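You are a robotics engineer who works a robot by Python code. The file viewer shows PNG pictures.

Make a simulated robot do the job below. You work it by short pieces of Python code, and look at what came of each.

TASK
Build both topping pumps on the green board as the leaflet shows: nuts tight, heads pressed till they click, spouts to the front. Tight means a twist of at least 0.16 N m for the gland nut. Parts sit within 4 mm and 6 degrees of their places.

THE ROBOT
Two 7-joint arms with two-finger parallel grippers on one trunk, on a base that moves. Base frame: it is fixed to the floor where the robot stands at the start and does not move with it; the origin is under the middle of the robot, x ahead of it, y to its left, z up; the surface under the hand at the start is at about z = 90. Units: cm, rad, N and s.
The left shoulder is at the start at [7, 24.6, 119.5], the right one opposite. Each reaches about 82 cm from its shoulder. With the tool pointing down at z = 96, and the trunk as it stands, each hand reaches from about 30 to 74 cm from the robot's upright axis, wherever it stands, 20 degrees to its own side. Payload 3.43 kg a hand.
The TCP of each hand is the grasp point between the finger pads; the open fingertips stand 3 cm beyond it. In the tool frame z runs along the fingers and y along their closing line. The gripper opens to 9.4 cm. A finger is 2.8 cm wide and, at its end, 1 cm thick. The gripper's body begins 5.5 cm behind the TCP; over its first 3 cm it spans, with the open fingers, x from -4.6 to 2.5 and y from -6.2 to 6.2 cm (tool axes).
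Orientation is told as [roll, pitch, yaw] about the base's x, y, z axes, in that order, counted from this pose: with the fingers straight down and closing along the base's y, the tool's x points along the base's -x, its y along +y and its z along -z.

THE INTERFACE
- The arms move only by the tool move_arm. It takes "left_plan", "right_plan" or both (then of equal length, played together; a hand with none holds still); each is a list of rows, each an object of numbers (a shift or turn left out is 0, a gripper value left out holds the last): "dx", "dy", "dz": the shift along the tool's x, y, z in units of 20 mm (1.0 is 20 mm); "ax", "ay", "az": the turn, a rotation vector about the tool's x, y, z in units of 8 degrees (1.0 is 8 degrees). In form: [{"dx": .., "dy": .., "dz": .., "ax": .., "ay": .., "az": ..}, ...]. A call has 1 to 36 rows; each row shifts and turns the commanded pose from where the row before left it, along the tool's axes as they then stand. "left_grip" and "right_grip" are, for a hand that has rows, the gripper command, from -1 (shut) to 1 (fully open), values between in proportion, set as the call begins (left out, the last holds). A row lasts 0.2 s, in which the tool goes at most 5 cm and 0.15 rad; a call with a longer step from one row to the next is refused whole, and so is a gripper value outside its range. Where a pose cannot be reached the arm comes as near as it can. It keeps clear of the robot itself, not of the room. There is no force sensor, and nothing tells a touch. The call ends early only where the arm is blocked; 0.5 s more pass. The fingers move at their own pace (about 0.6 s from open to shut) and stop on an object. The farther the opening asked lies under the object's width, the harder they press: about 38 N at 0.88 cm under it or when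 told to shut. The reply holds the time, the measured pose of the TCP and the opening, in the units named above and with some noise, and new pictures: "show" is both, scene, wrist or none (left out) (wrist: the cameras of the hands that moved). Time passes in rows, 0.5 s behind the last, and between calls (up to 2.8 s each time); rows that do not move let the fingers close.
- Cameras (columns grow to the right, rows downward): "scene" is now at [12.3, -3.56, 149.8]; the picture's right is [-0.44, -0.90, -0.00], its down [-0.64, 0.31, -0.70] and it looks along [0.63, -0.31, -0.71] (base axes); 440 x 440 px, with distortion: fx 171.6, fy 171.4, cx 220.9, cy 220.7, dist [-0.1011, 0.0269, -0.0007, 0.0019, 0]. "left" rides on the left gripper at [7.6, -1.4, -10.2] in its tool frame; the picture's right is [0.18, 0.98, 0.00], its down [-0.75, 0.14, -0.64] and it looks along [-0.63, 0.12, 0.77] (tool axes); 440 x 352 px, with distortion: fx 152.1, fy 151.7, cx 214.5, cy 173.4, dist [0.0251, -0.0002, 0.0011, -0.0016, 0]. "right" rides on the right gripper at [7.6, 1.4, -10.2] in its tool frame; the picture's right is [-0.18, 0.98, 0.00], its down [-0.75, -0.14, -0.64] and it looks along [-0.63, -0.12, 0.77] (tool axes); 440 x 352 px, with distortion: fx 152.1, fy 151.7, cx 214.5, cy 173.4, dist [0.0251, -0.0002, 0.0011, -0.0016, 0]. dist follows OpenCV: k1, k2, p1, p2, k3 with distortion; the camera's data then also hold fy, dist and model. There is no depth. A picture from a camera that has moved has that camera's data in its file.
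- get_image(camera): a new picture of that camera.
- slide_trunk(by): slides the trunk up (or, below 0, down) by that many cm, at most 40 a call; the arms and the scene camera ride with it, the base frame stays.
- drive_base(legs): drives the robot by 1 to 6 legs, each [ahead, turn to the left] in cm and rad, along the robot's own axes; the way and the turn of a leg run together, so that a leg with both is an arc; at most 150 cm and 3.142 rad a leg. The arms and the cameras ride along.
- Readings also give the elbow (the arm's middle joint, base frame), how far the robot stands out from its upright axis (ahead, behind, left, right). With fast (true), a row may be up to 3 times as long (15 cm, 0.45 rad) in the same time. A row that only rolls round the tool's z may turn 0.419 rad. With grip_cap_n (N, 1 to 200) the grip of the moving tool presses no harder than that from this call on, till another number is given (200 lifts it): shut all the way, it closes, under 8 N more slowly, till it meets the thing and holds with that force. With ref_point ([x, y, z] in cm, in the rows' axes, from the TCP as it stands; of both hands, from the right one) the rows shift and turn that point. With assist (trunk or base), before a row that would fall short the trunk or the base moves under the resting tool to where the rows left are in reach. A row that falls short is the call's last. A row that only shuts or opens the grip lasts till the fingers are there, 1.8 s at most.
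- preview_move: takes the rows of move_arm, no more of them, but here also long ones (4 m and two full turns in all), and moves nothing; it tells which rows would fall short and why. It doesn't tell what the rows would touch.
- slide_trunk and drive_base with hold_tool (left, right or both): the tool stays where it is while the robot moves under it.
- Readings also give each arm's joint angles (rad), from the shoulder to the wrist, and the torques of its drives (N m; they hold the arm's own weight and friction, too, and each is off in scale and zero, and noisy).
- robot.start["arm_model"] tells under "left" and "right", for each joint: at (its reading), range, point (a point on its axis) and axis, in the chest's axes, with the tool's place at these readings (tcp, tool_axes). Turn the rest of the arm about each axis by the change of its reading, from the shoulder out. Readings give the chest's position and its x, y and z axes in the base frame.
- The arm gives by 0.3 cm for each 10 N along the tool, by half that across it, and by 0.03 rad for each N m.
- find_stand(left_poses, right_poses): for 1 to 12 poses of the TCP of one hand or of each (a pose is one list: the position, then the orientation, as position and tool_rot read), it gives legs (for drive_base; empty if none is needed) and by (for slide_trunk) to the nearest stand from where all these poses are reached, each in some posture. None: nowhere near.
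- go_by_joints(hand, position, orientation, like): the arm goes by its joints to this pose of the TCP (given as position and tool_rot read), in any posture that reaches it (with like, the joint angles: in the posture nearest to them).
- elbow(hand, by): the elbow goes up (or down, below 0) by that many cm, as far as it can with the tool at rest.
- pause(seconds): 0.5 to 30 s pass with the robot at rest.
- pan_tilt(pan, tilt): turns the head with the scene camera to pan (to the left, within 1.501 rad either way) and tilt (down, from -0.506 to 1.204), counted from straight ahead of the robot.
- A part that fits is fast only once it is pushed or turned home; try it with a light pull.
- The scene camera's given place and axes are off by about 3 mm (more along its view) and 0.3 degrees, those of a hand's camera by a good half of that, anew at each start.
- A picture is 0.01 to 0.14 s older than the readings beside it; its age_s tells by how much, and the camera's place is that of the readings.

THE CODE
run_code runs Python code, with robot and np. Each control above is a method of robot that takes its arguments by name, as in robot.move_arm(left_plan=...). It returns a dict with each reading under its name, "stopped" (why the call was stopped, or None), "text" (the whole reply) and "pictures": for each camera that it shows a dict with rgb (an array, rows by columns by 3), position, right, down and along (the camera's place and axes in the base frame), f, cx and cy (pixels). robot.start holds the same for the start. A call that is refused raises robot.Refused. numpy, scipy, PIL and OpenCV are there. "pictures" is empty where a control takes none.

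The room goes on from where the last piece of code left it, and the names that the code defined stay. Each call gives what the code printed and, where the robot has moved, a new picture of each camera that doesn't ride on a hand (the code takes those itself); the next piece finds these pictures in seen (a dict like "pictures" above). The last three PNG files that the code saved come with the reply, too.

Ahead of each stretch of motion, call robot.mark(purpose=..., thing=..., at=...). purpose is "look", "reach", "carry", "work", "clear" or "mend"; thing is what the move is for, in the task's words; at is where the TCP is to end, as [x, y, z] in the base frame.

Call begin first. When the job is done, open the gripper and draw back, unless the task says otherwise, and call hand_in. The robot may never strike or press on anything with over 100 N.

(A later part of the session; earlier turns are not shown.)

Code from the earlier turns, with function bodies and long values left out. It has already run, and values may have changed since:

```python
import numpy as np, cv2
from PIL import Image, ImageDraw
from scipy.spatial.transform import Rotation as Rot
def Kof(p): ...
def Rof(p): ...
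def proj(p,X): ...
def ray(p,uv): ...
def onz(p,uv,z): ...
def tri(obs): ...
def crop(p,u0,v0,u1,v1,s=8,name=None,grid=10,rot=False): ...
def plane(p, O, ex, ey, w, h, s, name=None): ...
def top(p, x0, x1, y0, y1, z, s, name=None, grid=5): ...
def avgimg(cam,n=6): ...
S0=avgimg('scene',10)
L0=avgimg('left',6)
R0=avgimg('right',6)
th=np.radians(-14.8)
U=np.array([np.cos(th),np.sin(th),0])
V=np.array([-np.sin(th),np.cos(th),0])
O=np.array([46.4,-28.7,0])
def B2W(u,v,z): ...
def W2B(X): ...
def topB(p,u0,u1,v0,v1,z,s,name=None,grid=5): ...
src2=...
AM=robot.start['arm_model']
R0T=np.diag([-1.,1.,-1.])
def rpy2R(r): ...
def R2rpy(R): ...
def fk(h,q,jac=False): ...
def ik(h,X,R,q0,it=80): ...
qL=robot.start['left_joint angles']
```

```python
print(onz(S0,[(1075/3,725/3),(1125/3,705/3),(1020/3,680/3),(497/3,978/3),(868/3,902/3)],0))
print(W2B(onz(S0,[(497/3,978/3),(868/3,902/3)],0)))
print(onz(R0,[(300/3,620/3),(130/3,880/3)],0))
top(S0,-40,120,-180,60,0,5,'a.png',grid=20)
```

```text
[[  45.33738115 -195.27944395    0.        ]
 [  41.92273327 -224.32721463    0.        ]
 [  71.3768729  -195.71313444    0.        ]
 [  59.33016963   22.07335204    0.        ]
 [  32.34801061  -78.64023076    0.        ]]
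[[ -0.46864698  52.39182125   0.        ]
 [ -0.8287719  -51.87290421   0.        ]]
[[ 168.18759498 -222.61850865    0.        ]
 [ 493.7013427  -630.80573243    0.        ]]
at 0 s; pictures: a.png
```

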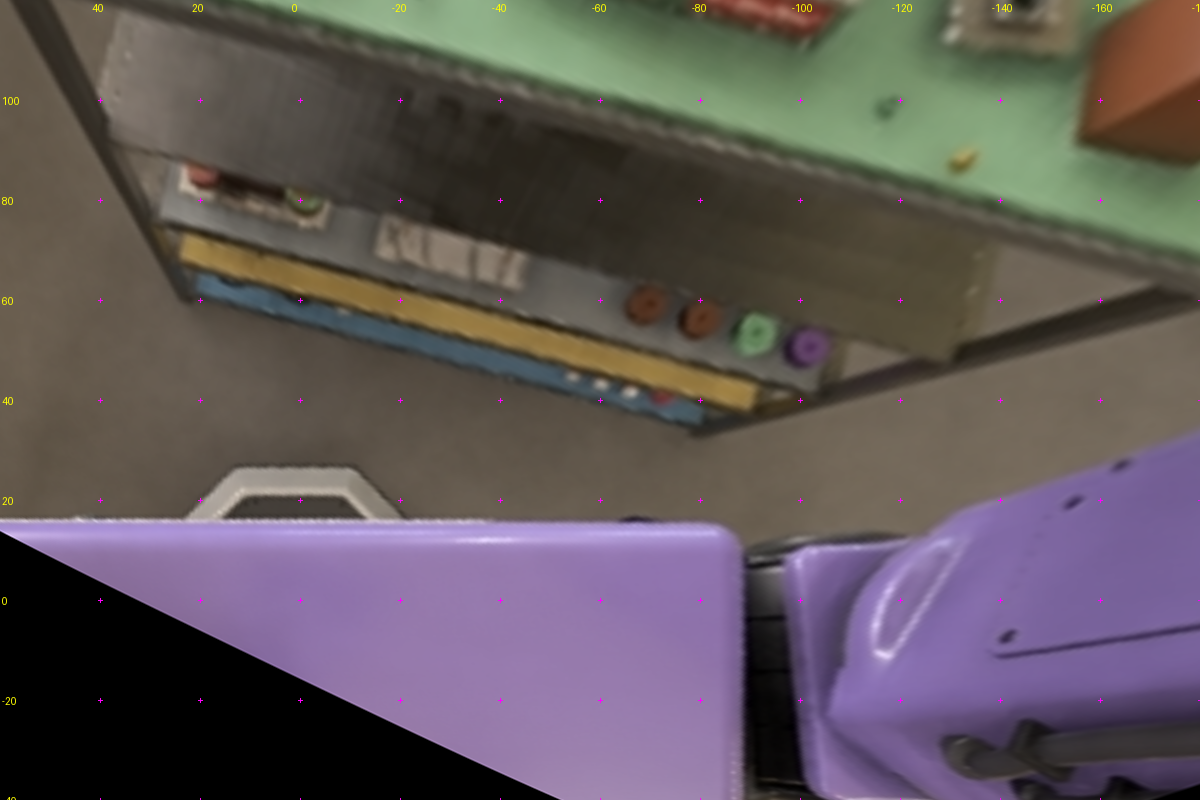

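```python
robot.mark(purpose="reach",thing="green board with the pump parts",at=[60.7,-34.7,125.8])
r=robot.drive_base(legs=[[0,-0.962],[22.4,0],[4,0.709]])
print(r['text'])
r=robot.pan_tilt(pan=0,tilt=0.95)
print(r['text'])
S1=avgimg('scene',8)
crop(S1,40,80,400,320,4,'a.png')
```

```text
time_s: 6.2
left_position: [61.0, -33.97, 125.81]
left_tool_rot: [0.0, -0.001, -0.249]
left_gripper_width: 9.39
left_joint angles: [2.655, -0.061, 0.801, 1.241, 0.272, -1.826, 1.349]
left_joint torques: [13.54, 6.35, 2.04, -7.29, -0.04, -0.08, 0.22]
left_elbow: [43.0, -5.8, 143.9]
right_position: [44.16, -72.06, 119.62]
right_tool_rot: [-0.001, -0.001, -0.248]
right_gripper_width: 9.4
right_joint angles: [2.962, -0.113, -0.632, 1.855, 0.623, -1.438, -0.276]
right_joint torques: [6.44, -5.73, -1.55, -7.2, 0.01, -0.11, -0.13]
right_elbow: [24.4, -46.37, 147.41]
trunk travel left (down, up): [-77.5, 6.5]
robot x, y, heading: [15.86, -20.21, -0.249]
stands out: [52.2, 27.2, 31.0, 49.4]
chest position: [15.99, -20.49, 119.38]
chest axes: [[0.9694, -0.2456, 0.0001], [0.2456, 0.9694, 0.0007], [-0.0003, -0.0007, 1.0]]
head pan, tilt: [-0.452, 0.792]
time_s: 7.5
left_position: [61.03, -33.94, 125.8]
left_tool_rot: [0.0, -0.001, -0.249]
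left_gripper_width: 9.39
left_joint angles: [2.655, -0.061, 0.801, 1.241, 0.272, -1.826, 1.349]
left_joint torques: [13.66, 6.76, 1.98, -6.99, -0.09, -0.03, 0.2]
left_elbow: [43.0, -5.8, 143.9]
right_position: [44.2, -72.04, 119.66]
right_tool_rot: [-0.001, -0.001, -0.248]
right_gripper_width: 9.4
right_joint angles: [2.962, -0.115, -0.63, 1.855, 0.623, -1.438, -0.276]
right_joint torques: [6.17, -4.78, -1.71, -7.84, 0.0, -0.13, -0.11]
right_elbow: [24.4, -46.37, 147.41]
trunk travel left (down, up): [-77.5, 6.5]
robot x, y, heading: [15.86, -20.21, -0.249]
stands out: [52.2, 27.2, 31.0, 49.3]
chest position: [16.03, -20.44, 119.38]
chest axes: [[0.9693, -0.2461, -0.0001], [0.2461, 0.9693, 0.0002], [0.0001, -0.0002, 1.0]]
head pan, tilt: [-0.002, 0.949]
at 8 s; pictures: scene, a.png
```

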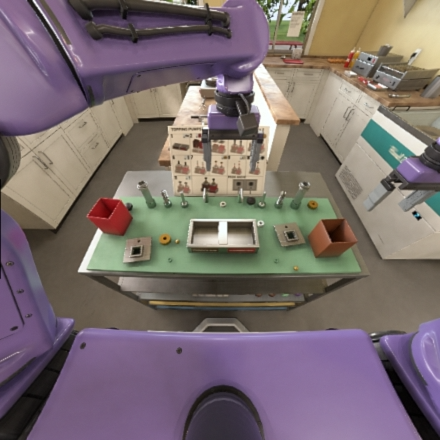

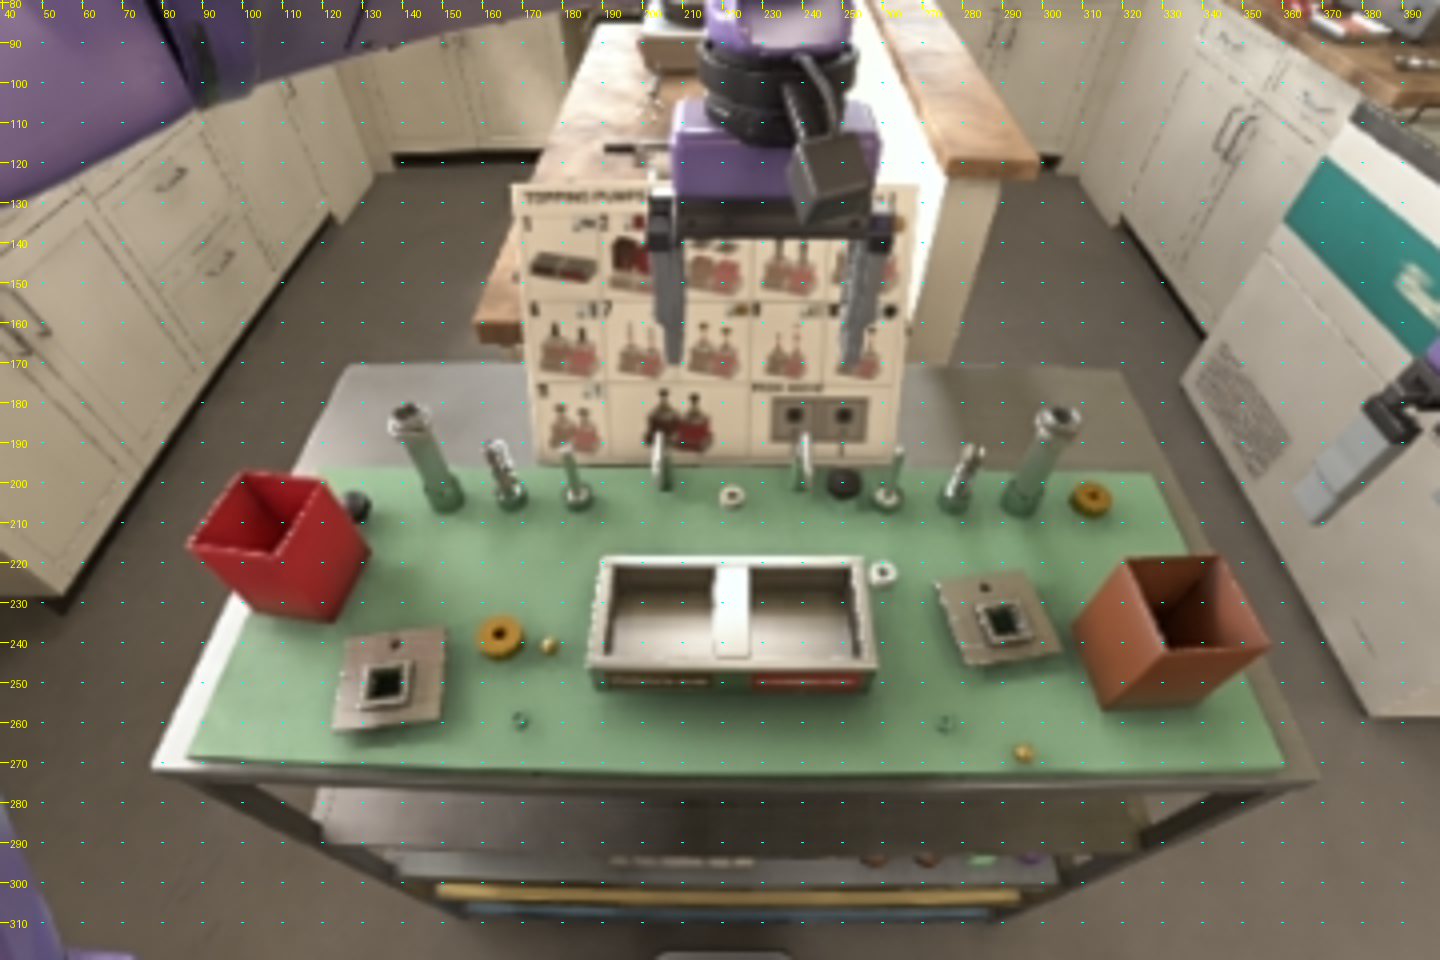

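```python
L1=avgimg('left',6); R1=avgimg('right',6)
for a,b in [((173.5,145.5),(167.5,125.5)),((250.5,139.5),(269,125.5)),((181,201),(173,195.5))]:
    X,e=tri([(S0,a),(S1,b)]); print(W2B(X),e)
crop(L1,0,0,440,260,4,'a.png',grid=20)
topB(S1,-5,45,-55,55,91.2,14,'b.png')
crop(S1,115,170,335,230,7,'c.png')
```

```text
[ 51.27155054  22.68659523 116.27776315] [array([-0.33, -0.7 ]), array([0.39, 0.92])]
[ 53.5274499  -19.25185423 115.32255112] [array([-0.32, -0.49]), array([0.34, 0.71])]
[35.54394204 22.85547717 91.84694984] [array([-0.08, -0.08]), array([0.08, 0.11])]
at 8 s; pictures: a.png, b.png, c.png
```

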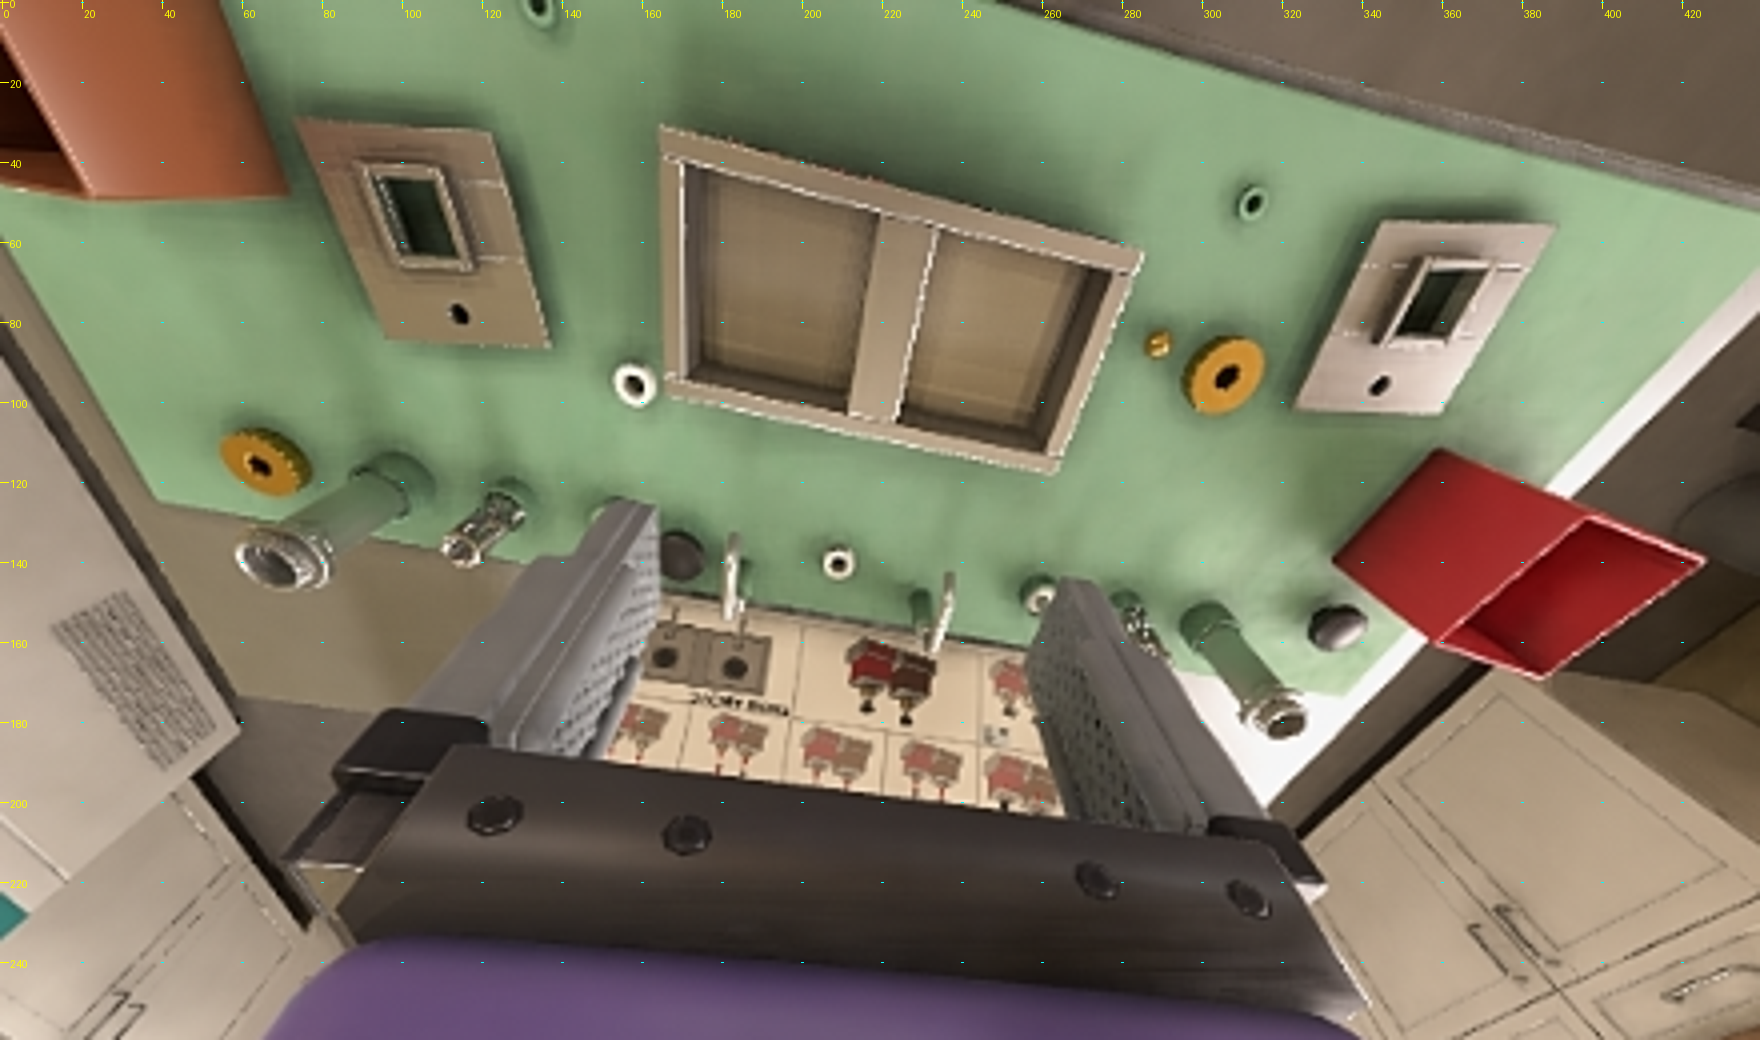

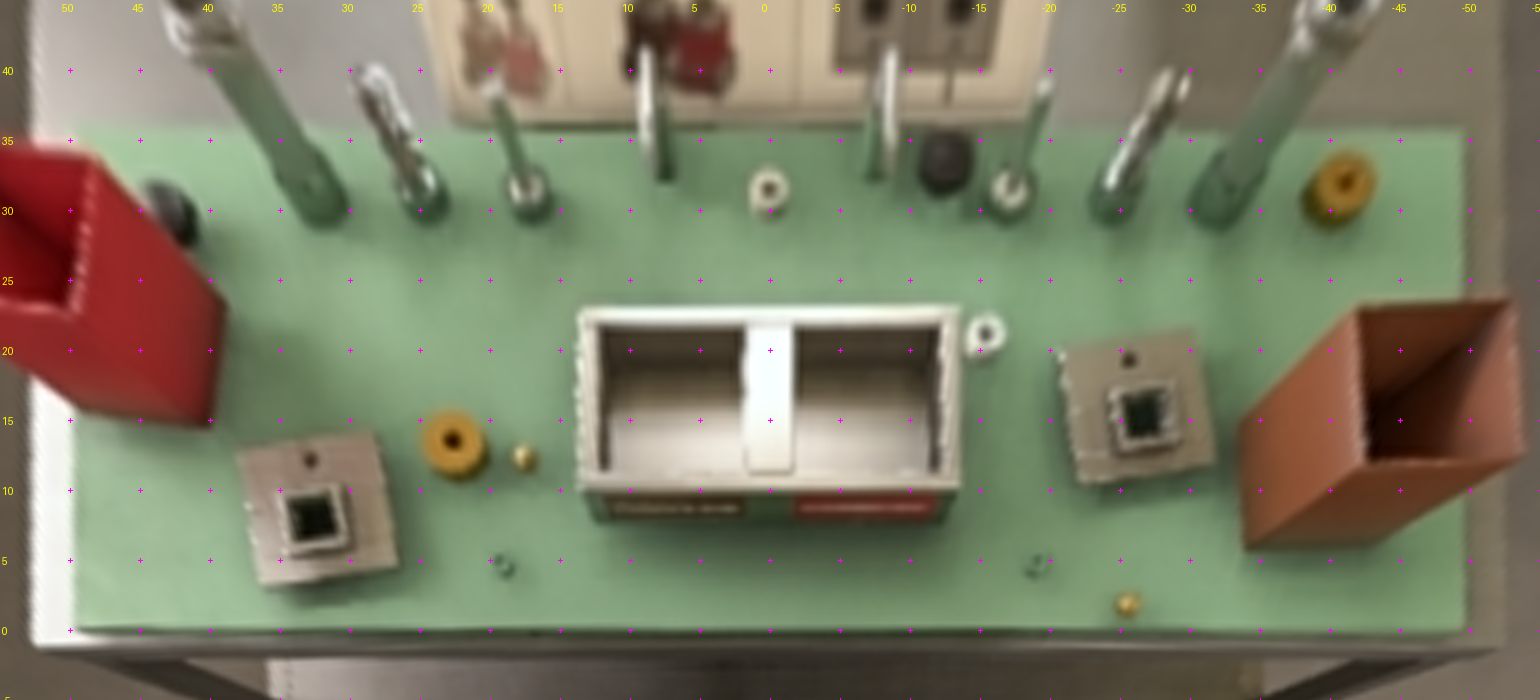

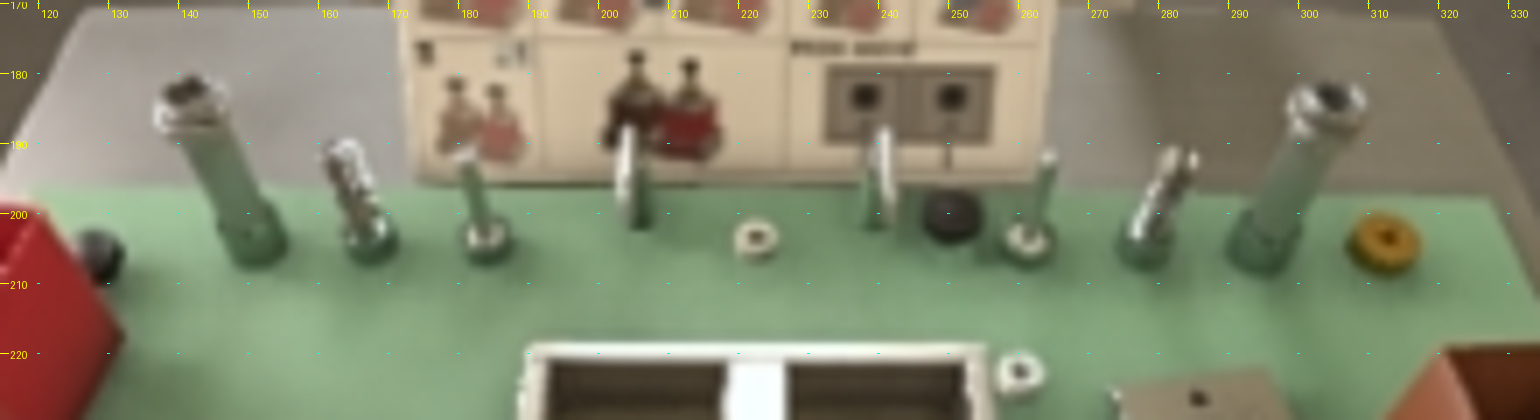

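```python
src3=r'''
from scipy.spatial.transform import Slerp
from scipy.interpolate import PchipInterpolator
RB=Rot.from_euler('z',th).as_matrix()
def RW(yaw=0,pitch=0,roll=0):
    # tool orientation in world; angles in degrees relative to board; pitch>0 = fingers point away from the robot
    return RB@Rot.from_euler('y',-pitch,degrees=True).as_matrix()@Rot.from_euler('x',roll,degrees=True).as_matrix()@Rot.from_euler('z',yaw,degrees=True).as_matrix()@R0T
LAST={}
def state(n=3):
    rs=[robot.get_image(camera='scene') for i in range(n)]
    o=dict(rs[-1])
    for k in ['left_position','right_position','left_tool_rot','right_tool_rot','left_gripper_width','right_gripper_width','left_joint angles','right_joint angles','left_joint torques','right_joint torques','chest position']:
        if k in o: o[k]=np.mean([r[k] for r in rs],0) if 'rot' not in k else Rot.from_euler('xyz',[r[k] for r in rs]).mean().as_euler('xyz')
    return o
def pose(h,s=None):
    s=s or state()
    return np.array(s[h+'_position'],float),rpy2R(s[h+'_tool_rot'])
def poseB(h,s=None):
    X,R=pose(h,s); e=Rot.from_matrix(RB.T@R@R0T).as_euler('ZXY',degrees=True)
    e=Rot.from_matrix(RB.T@R@R0T).as_euler('zxy',degrees=True)
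    return np.round(W2B(X),2),np.round([e[0],-e[2],e[1]],2)
def rows_from(poses,X,R):
    rows=[]
    for X1,R1 in poses:
        d=R.T@(X1-X)/2.0; a=Rot.from_matrix(R.T@R1).as_rotvec()/np.radians(8)
        rows.append(dict(dx=float(d[0]),dy=float(d[1]),dz=float(d[2]),ax=float(a[0]),ay=float(a[1]),az=float(a[2])))
        X,R=X1,R1
    return rows
def path(X0,R0,wps,v=3.6,w=0.135,n=None,blend=3.0):
    # wps: list of (Xworld,R); polyline with rounded corners, eased speed
    Xs=[X0]+[np.array(a,float) for a,b in wps]; Rs=[R0]+[b for a,b in wps]
    seg=[max(np.linalg.norm(Xs[i+1]-Xs[i])/v,Rot.from_matrix(Rs[i].T@Rs[i+1]).magnitude()/w,1e-3) for i in range(len(wps))]
    T=np.r_[0,np.cumsum(seg)]; sl=Slerp(T,Rot.from_matrix(np.array(Rs))); Xs=np.array(Xs)
    def P(t):
        x=np.array([np.interp(t,T,Xs[:,k]) for k in range(3)])
        for i in range(1,len(T)-1):
            v0=(Xs[i]-Xs[i-1])/seg[i-1]; v1=(Xs[i+1]-Xs[i])/seg[i]
            b=min(blend/v,seg[i-1]/2,seg[i]/2)
            if b>0 and abs(t-T[i])<b: x=x+(v1-v0)*(b-abs(t-T[i]))**2/(4*b)
        return x
    N=n or max(1,int(np.ceil(T[-1]+(1 if T[-1]>1.5 else 0))))
    wt=np.ones(N)
    if N>=3: wt[0]=.55; wt[-1]=.45
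    ts=np.minimum(np.cumsum(wt)/wt.sum()*T[-1],T[-1])
    return [(P(t),sl(t).as_matrix()) for t in ts]
def brief(r,hs=('left','right')):
    for h in hs:
        print(h,*poseB(h,r),'w',np.round(r[h+'_gripper_width'],2),'q',np.round(r[h+'_joint angles'],2))
    if r.get('stopped'): print('STOPPED',r['stopped'])
def WP(u,v,z,yaw=0,pitch=0,roll=0): return (B2W(u,v,z),RW(yaw,pitch,roll))
def plan(h,wps,s=None,**k):
    X,R=pose(h,s); return rows_from(path(X,R,wps,**k),X,R)
def go(h,wps,grip=None,cap=None,v=3.6,w=0.135,n=None,blend=3.0,quiet=False,pre=False,**kw):
    rows=plan(h,wps,v=v,w=w,n=n,blend=blend)
    if pre:
        r=robot.preview_move(**{h+'_plan':rows[:36]}); print(len(rows),r['text']); return r
    for i in range(0,len(rows),36):
        a={h+'_plan':rows[i:i+36]}
        if grip is not None: a[h+'_grip']=grip
        if cap is not None: a['grip_cap_n']=cap
        r=robot.move_arm(**a,**kw)
        if r.get('stopped'): print(r['text']); break
    if not quiet: brief(r,(h,))
    return r
def G(wcm): return float(np.clip(wcm/9.4*2-1,-1,1))
'''
open('lib3.py','w').write(src3); exec(src3)
s=state(); print(s.keys()); brief(s)
go('left',[WP(34,2,113,0,38)],pre=True)
go('left',[WP(34,2,113,0,38),WP(35,2,118,0,66)],pre=True)
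```

```text
dict_keys(['stopped', 'text', 'taken', 'pictures'])
Traceback (most recent call last):
  File "code9", line 69, in <module>
    s=state(); print(s.keys()); brief(s)
                                ~~~~~^^^
KeyError: 'left_position'
at 8 s; pictures: none, as the robot has not moved
```

```python
print(s['text'], s['taken'])
LAST=r
print(robot.start['pictures'].keys())
# hand camera mount from the start readings
def campose(p): return np.array(p['position']),Rof(p).T
MOUNT={}
for h,pp in [('left',[L0,L1]),('right',[R0,R1])]:
    for p,rr in zip(pp,[robot.start,r]):
        X,R=np.array(rr[h+'_position']),rpy2R(rr[h+'_tool_rot'])
        c,Rc=campose(p); print(h,np.round(R.T@(c-X),2),np.round((R.T@Rc).T,4).tolist())
```

```text
taken 
dict_keys(['scene', 'right', 'left'])
left [  7.7   -1.55 -10.21] [[0.185, 0.9827, -0.0006], [-0.7538, 0.1415, -0.6417], [-0.6305, 0.1191, 0.767]]
left [  7.58  -1.54 -10.2 ] [[0.1835, 0.983, 0.0012], [-0.7541, 0.1416, -0.6413], [-0.6306, 0.1167, 0.7673]]
right [  7.86   1.45 -10.16] [[-0.1853, 0.9827, -0.0008], [-0.7526, -0.1425, -0.6429], [-0.6319, -0.1185, 0.766]]
right [  7.85   1.4  -10.16] [[-0.1844, 0.9829, -0.0014], [-0.7534, -0.1422, -0.642], [-0.6312, -0.1173, 0.7667]]
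at 8 s; pictures: none, as the robot has not moved
```

```python
def state(n=0): return LAST
def mv(**a):
    global LAST
    r=robot.move_arm(**a); LAST=r
    return r
def go(h,wps,grip=None,cap=None,v=3.6,w=0.135,n=None,blend=3.0,quiet=False,pre=False,**kw):
    rows=plan(h,wps,v=v,w=w,n=n,blend=blend)
    if pre:
        r=robot.preview_move(**{h+'_plan':rows[:36]}); print(len(rows),r['text']); return r
    for i in range(0,len(rows),36):
        a={h+'_plan':rows[i:i+36]}
        if grip is not None: a[h+'_grip']=grip
        if cap is not None: a['grip_cap_n']=cap
        r=mv(**a,**kw)
        if r.get('stopped'): print(r['text']); break
    if not quiet: brief(r,(h,))
    return r
IM={}
def snap(name,cam,n=6):
    p=avgimg(cam,n); p['cam']=cam; p['read']={k:v for k,v in LAST.items() if k not in('pictures','text')}
    IM[name]=p; return p
for nme,p,c,rr in [('S0',S0,'scene',robot.start),('L0',L0,'left',robot.start),('R0',R0,'right',robot.start),('S1',S1,'scene',r),('L1',L1,'left',r),('R1',R1,'right',r)]:
    p['cam']=c; p['read']={k:v for k,v in rr.items() if k not in('pictures','text','arm_model')}; IM[nme]=p
brief(LAST)
go('left',[WP(34,2,113,0,38)],pre=True)
go('left',[WP(34,2,113,0,38),WP(35,2,118,0,66)],pre=True)
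```

```text
left [ 15.48  -1.33 125.8 ] [0.53 0.06 0.  ] w 9.39 q [ 2.66 -0.06  0.8   1.24  0.27 -1.83  1.35]
right [  8.94 -42.46 119.66] [ 0.59  0.06 -0.06] w 9.4 q [ 2.96 -0.12 -0.63  1.86  0.62 -1.44 -0.28]
8 every row is in reach
11 every row is in reach
at 8 s; pictures: scene
```

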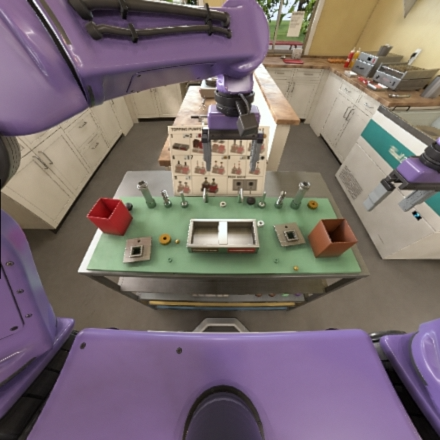

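```python
robot.mark(purpose="look",thing="leaflet",at=B2W(36,2,117.5).tolist())
go('left',[WP(36,2,117.5,0,66)])
p=snap('L2','left',8)
def leaf(p,name,s=36,v0=24,v1=-20.5,t0=30.5,t1=-1,ang=30):
    up=np.sin(np.radians(ang))*U+np.cos(np.radians(ang))*np.array([0,0,1.])
    return plane(p,B2W(36.3,v0,91.2)+t0*up,-V,-up,v0-v1,t0-t1,s,name)
crop(p,0,0,440,240,4,'a.png',grid=0,rot=True)
leaf(p,'b.png')
```

```text
left [ 35.83   2.01 117.62] [3.0e-02 6.6e+01 7.0e-02] w 9.39 q [ 2.42 -0.03  0.67  1.52 -1.77 -0.82  2.1 ]
at 11 s; pictures: scene, a.png, b.png
```

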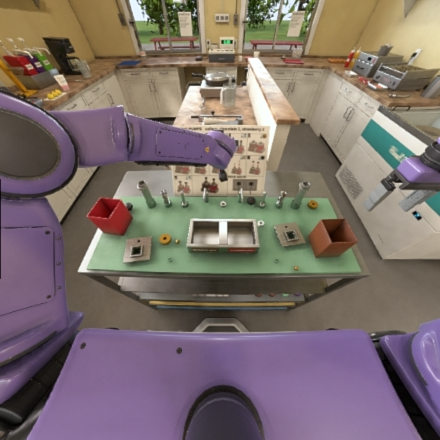

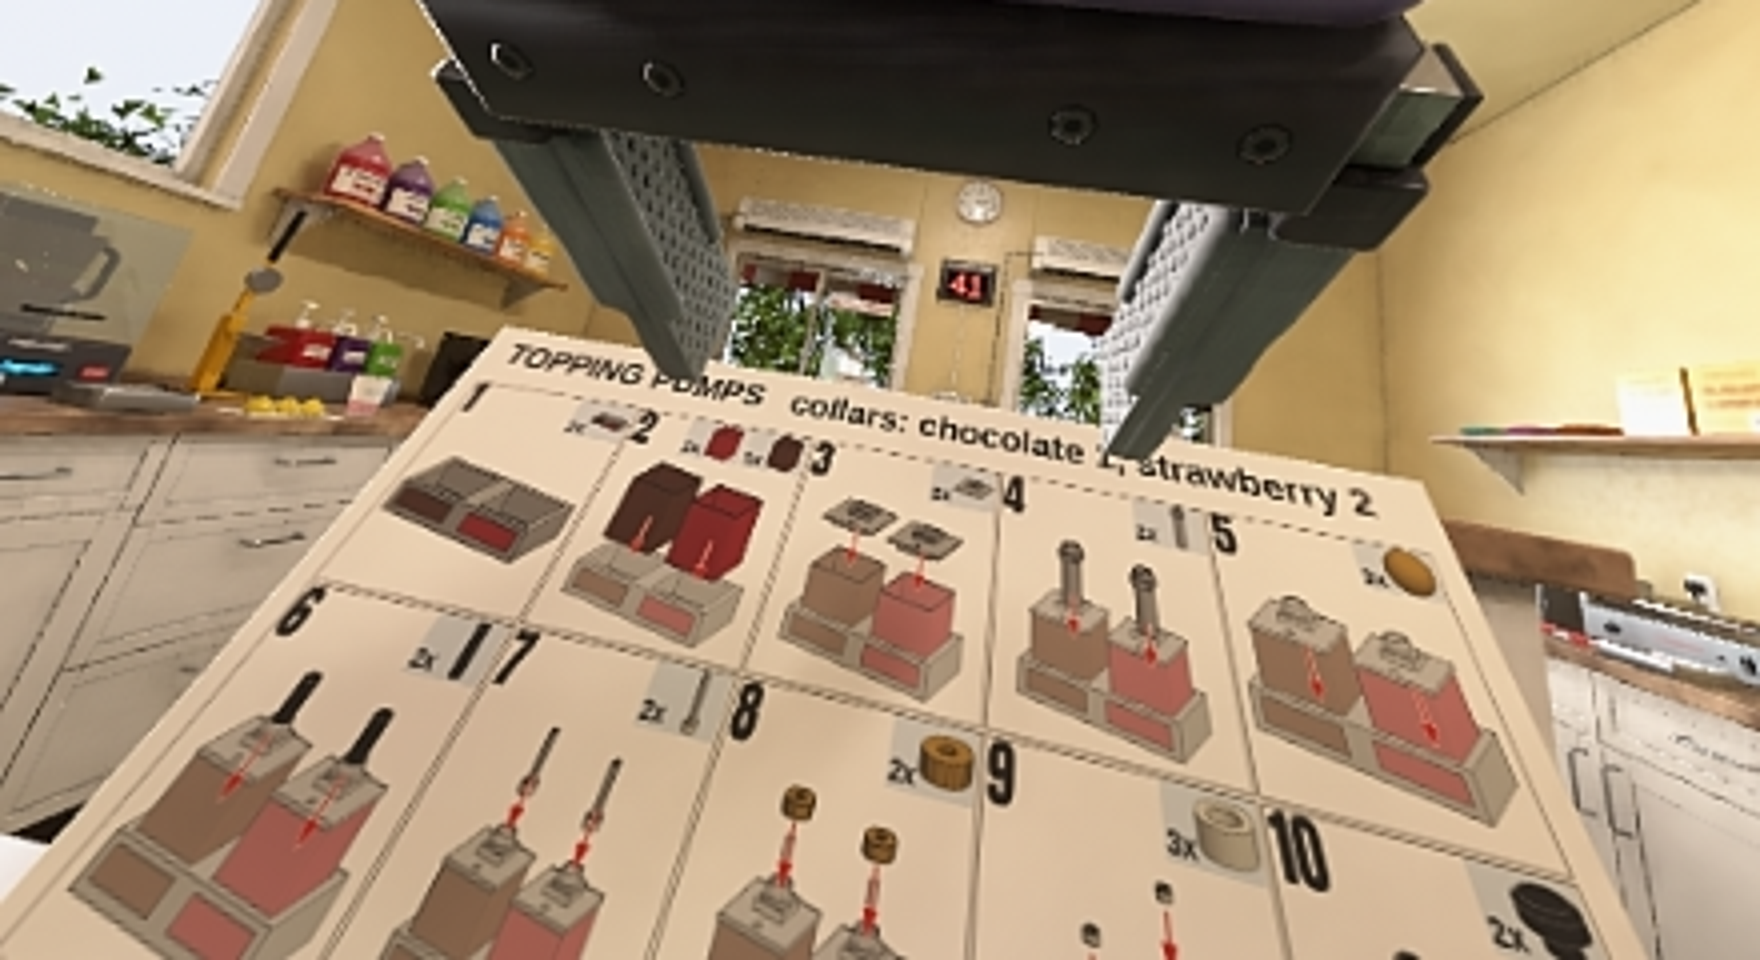

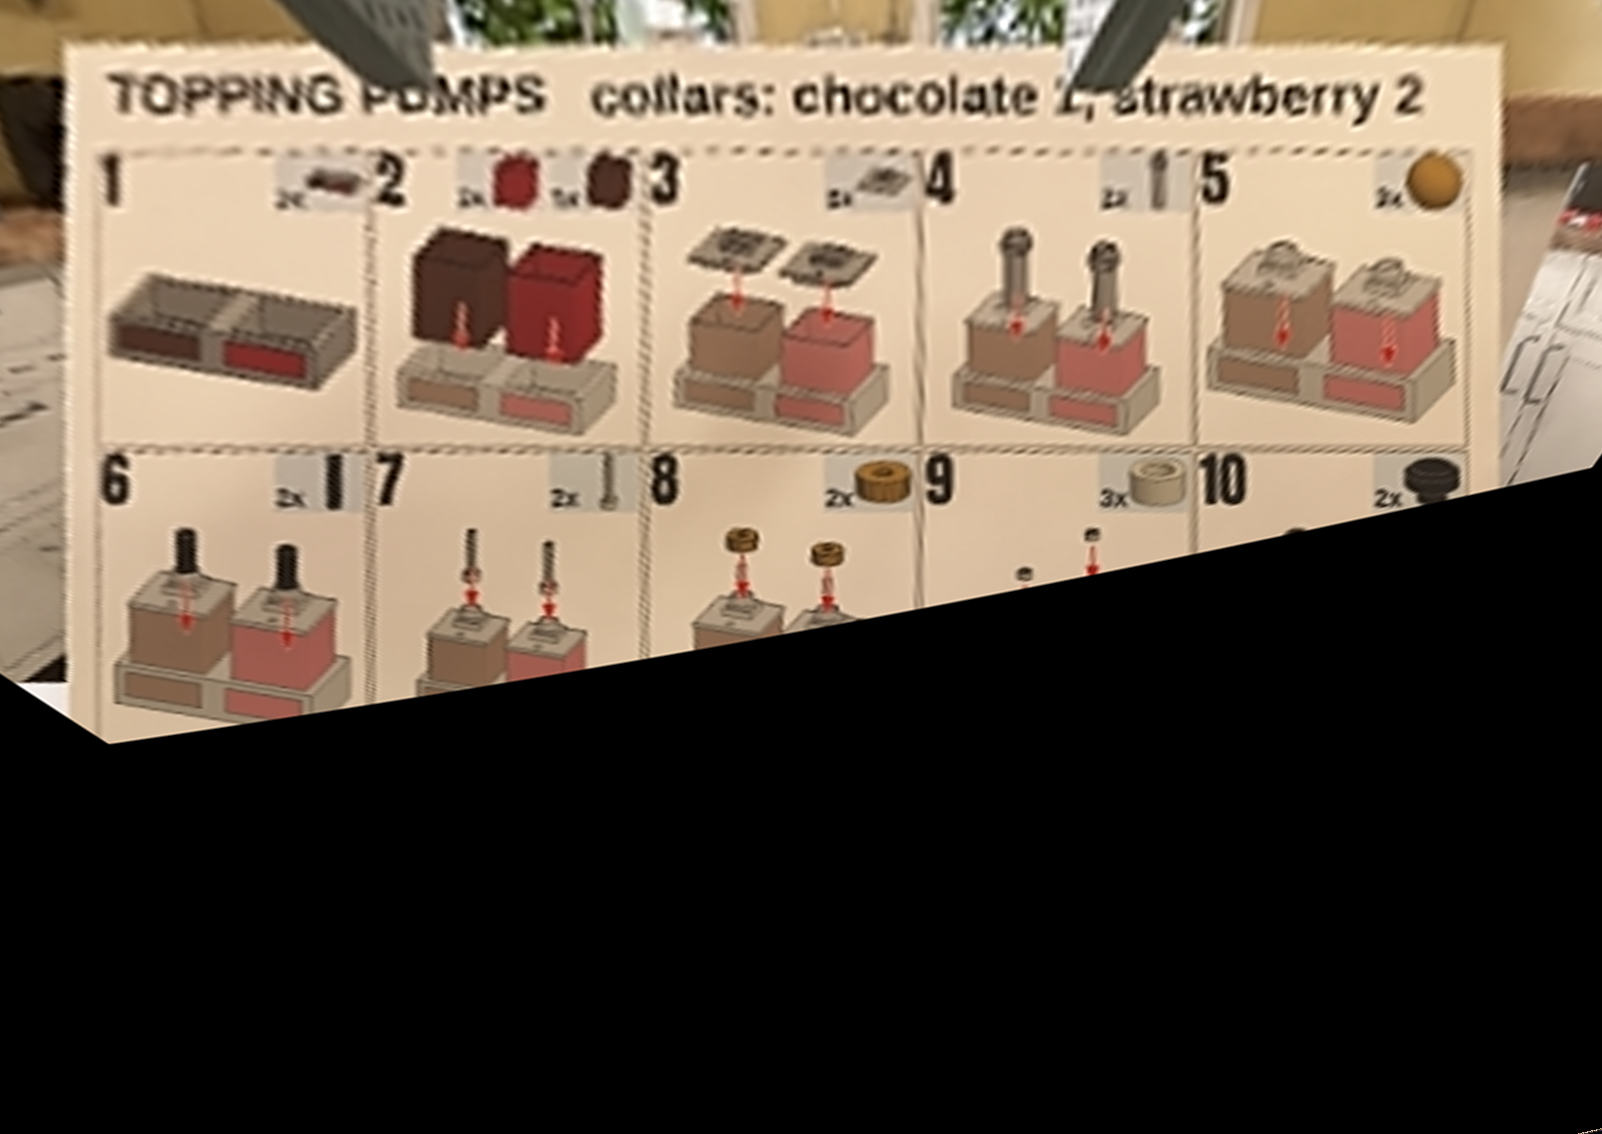

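```python
robot.mark(purpose="look",thing="leaflet",at=B2W(36,1,111).tolist())
go('left',[WP(36,1,111,0,40)])
p=snap('L3','left',8)
crop(p,0,0,440,240,4,'a.png',grid=0,rot=True)
leaf(p,'b.png')
crop(IM['L2'],20,0,420,130,4,'c.png',grid=0,rot=True)
```

```text
left [ 36.12   1.   110.85] [-0.34 39.99 -0.05] w 9.39 q [ 2.18 -0.    0.82  1.22 -1.1  -0.97  1.42]
at 12 s; pictures: scene, a.png, b.png, c.png
```

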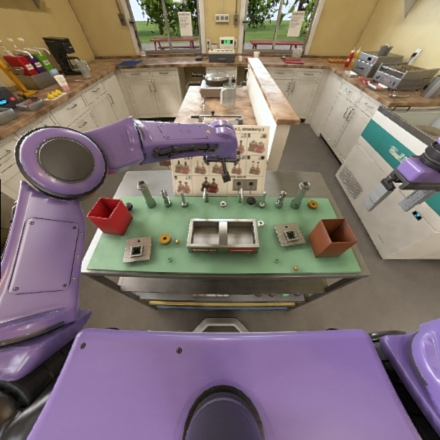

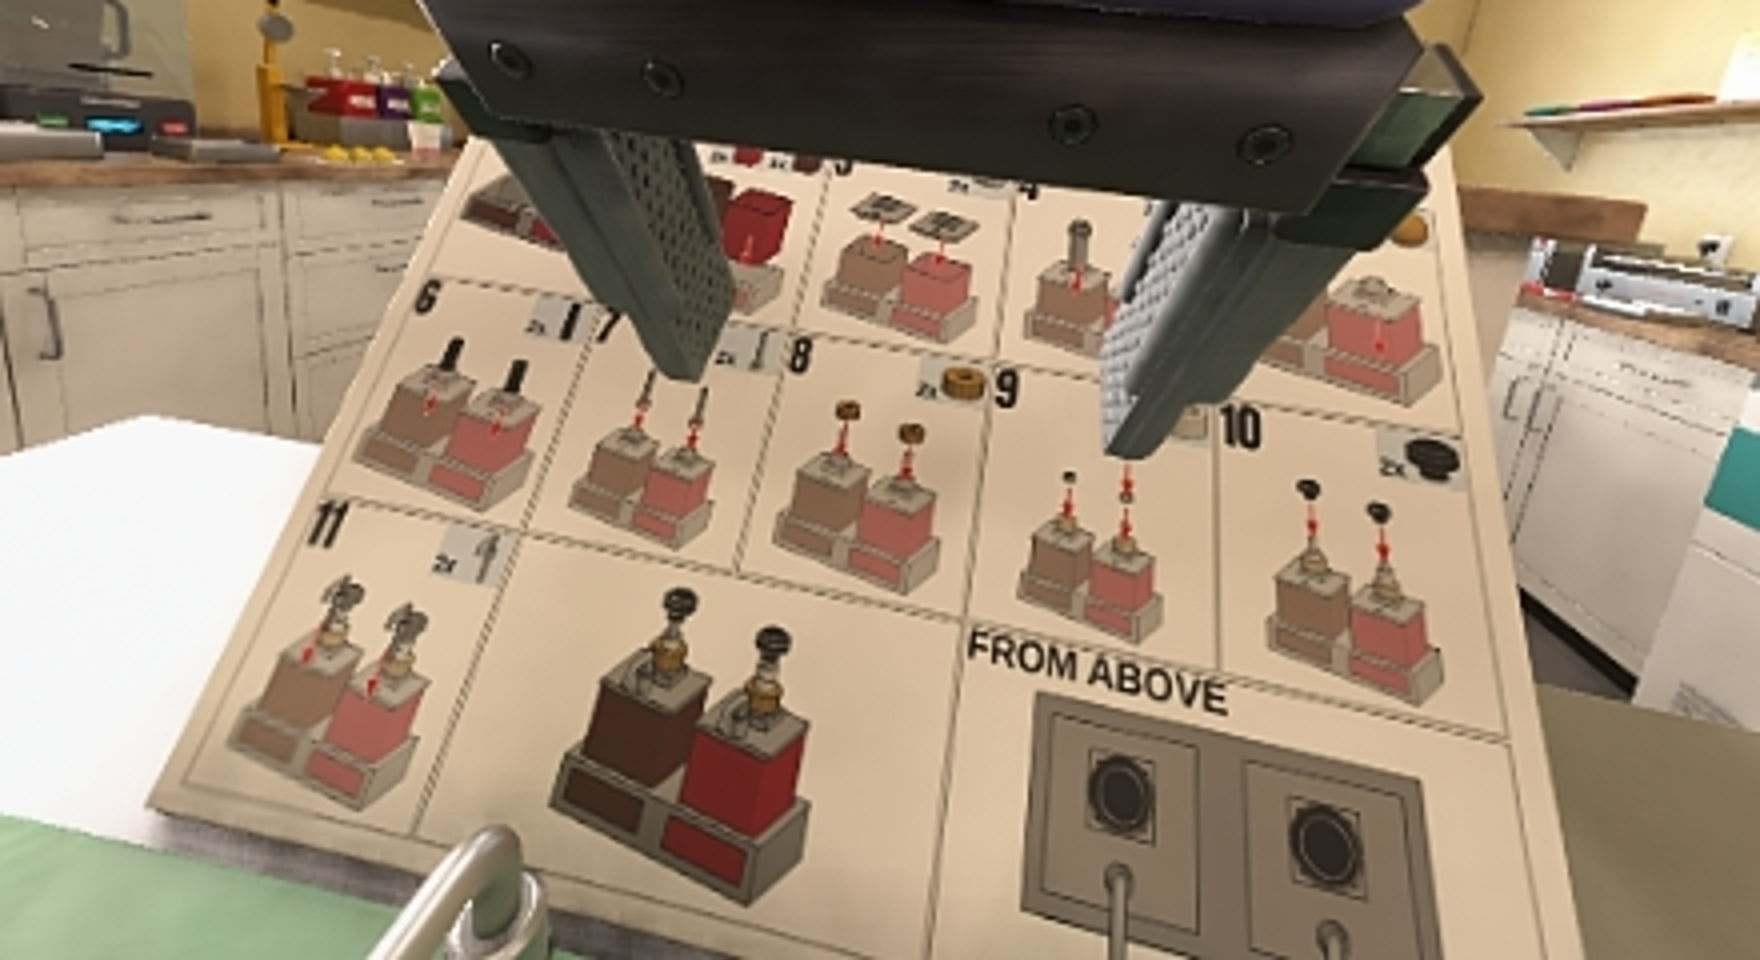

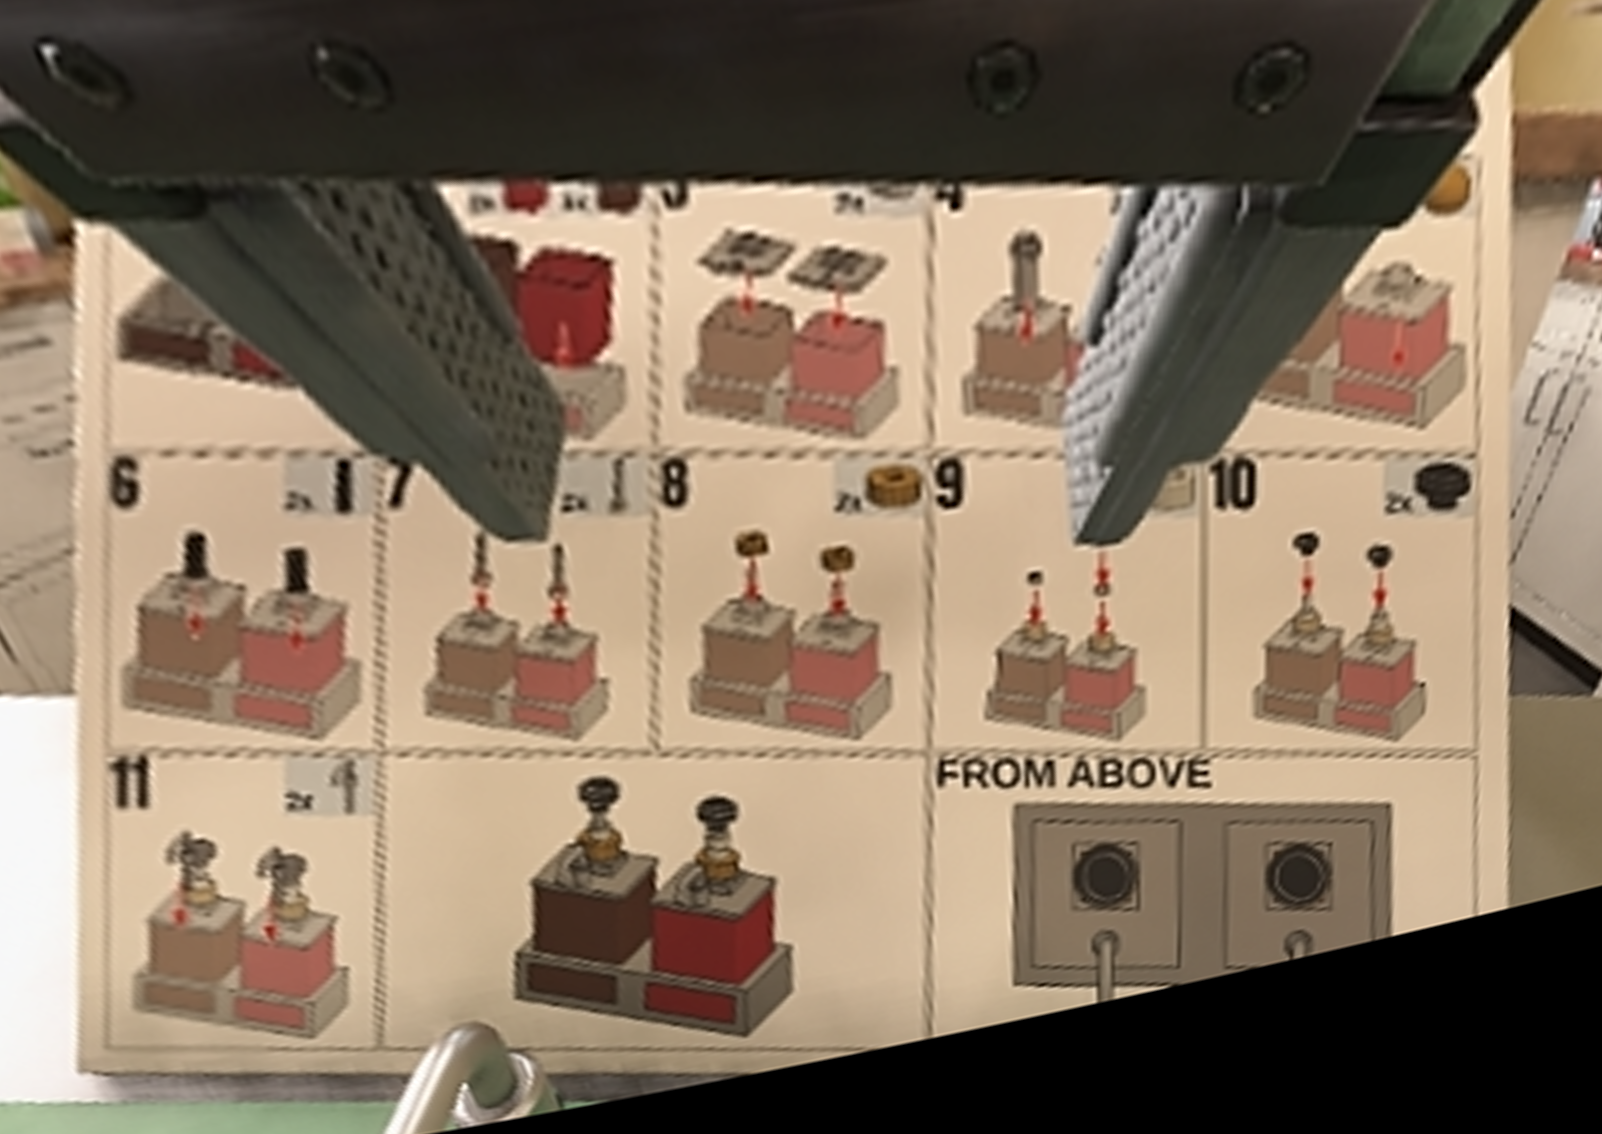

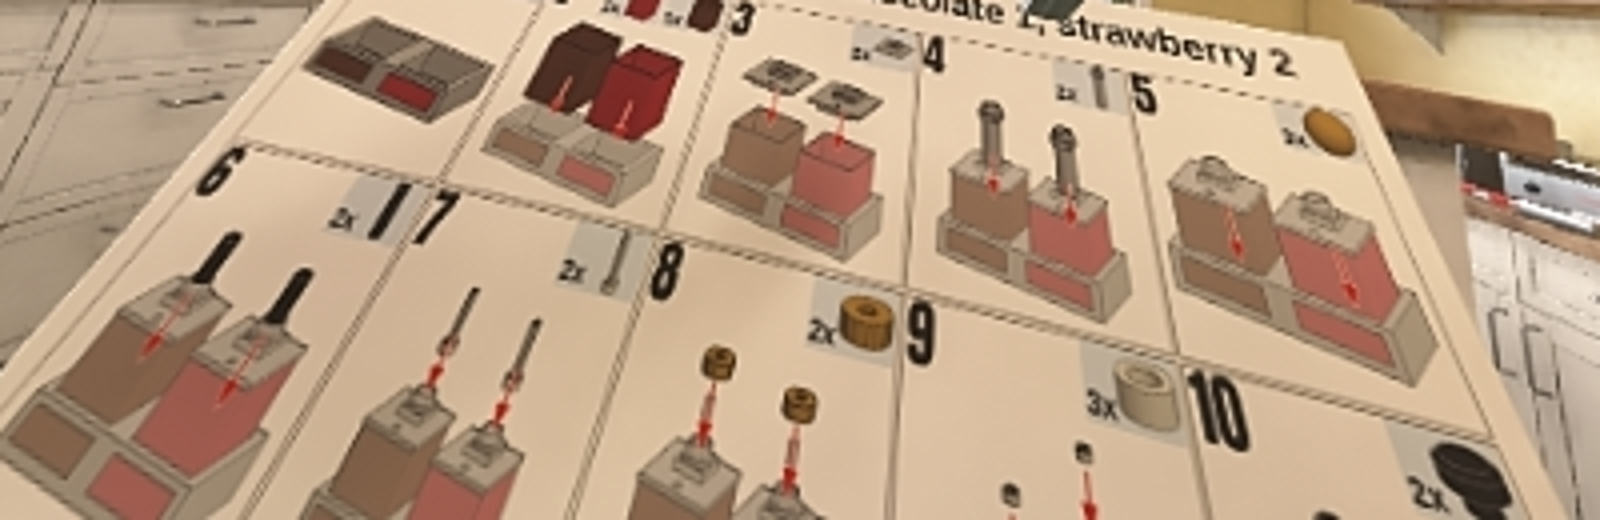

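```python
crop(IM['L3'],225,0,395,105,9,'a.png',grid=0,rot=True)
crop(IM['L1'],40,90,360,195,5,'b.png',grid=0,rot=True)
crop(IM['R1'],0,0,440,240,4,'c.png',grid=20)
```

```text
at 12 s; pictures: a.png, b.png, c.png
```

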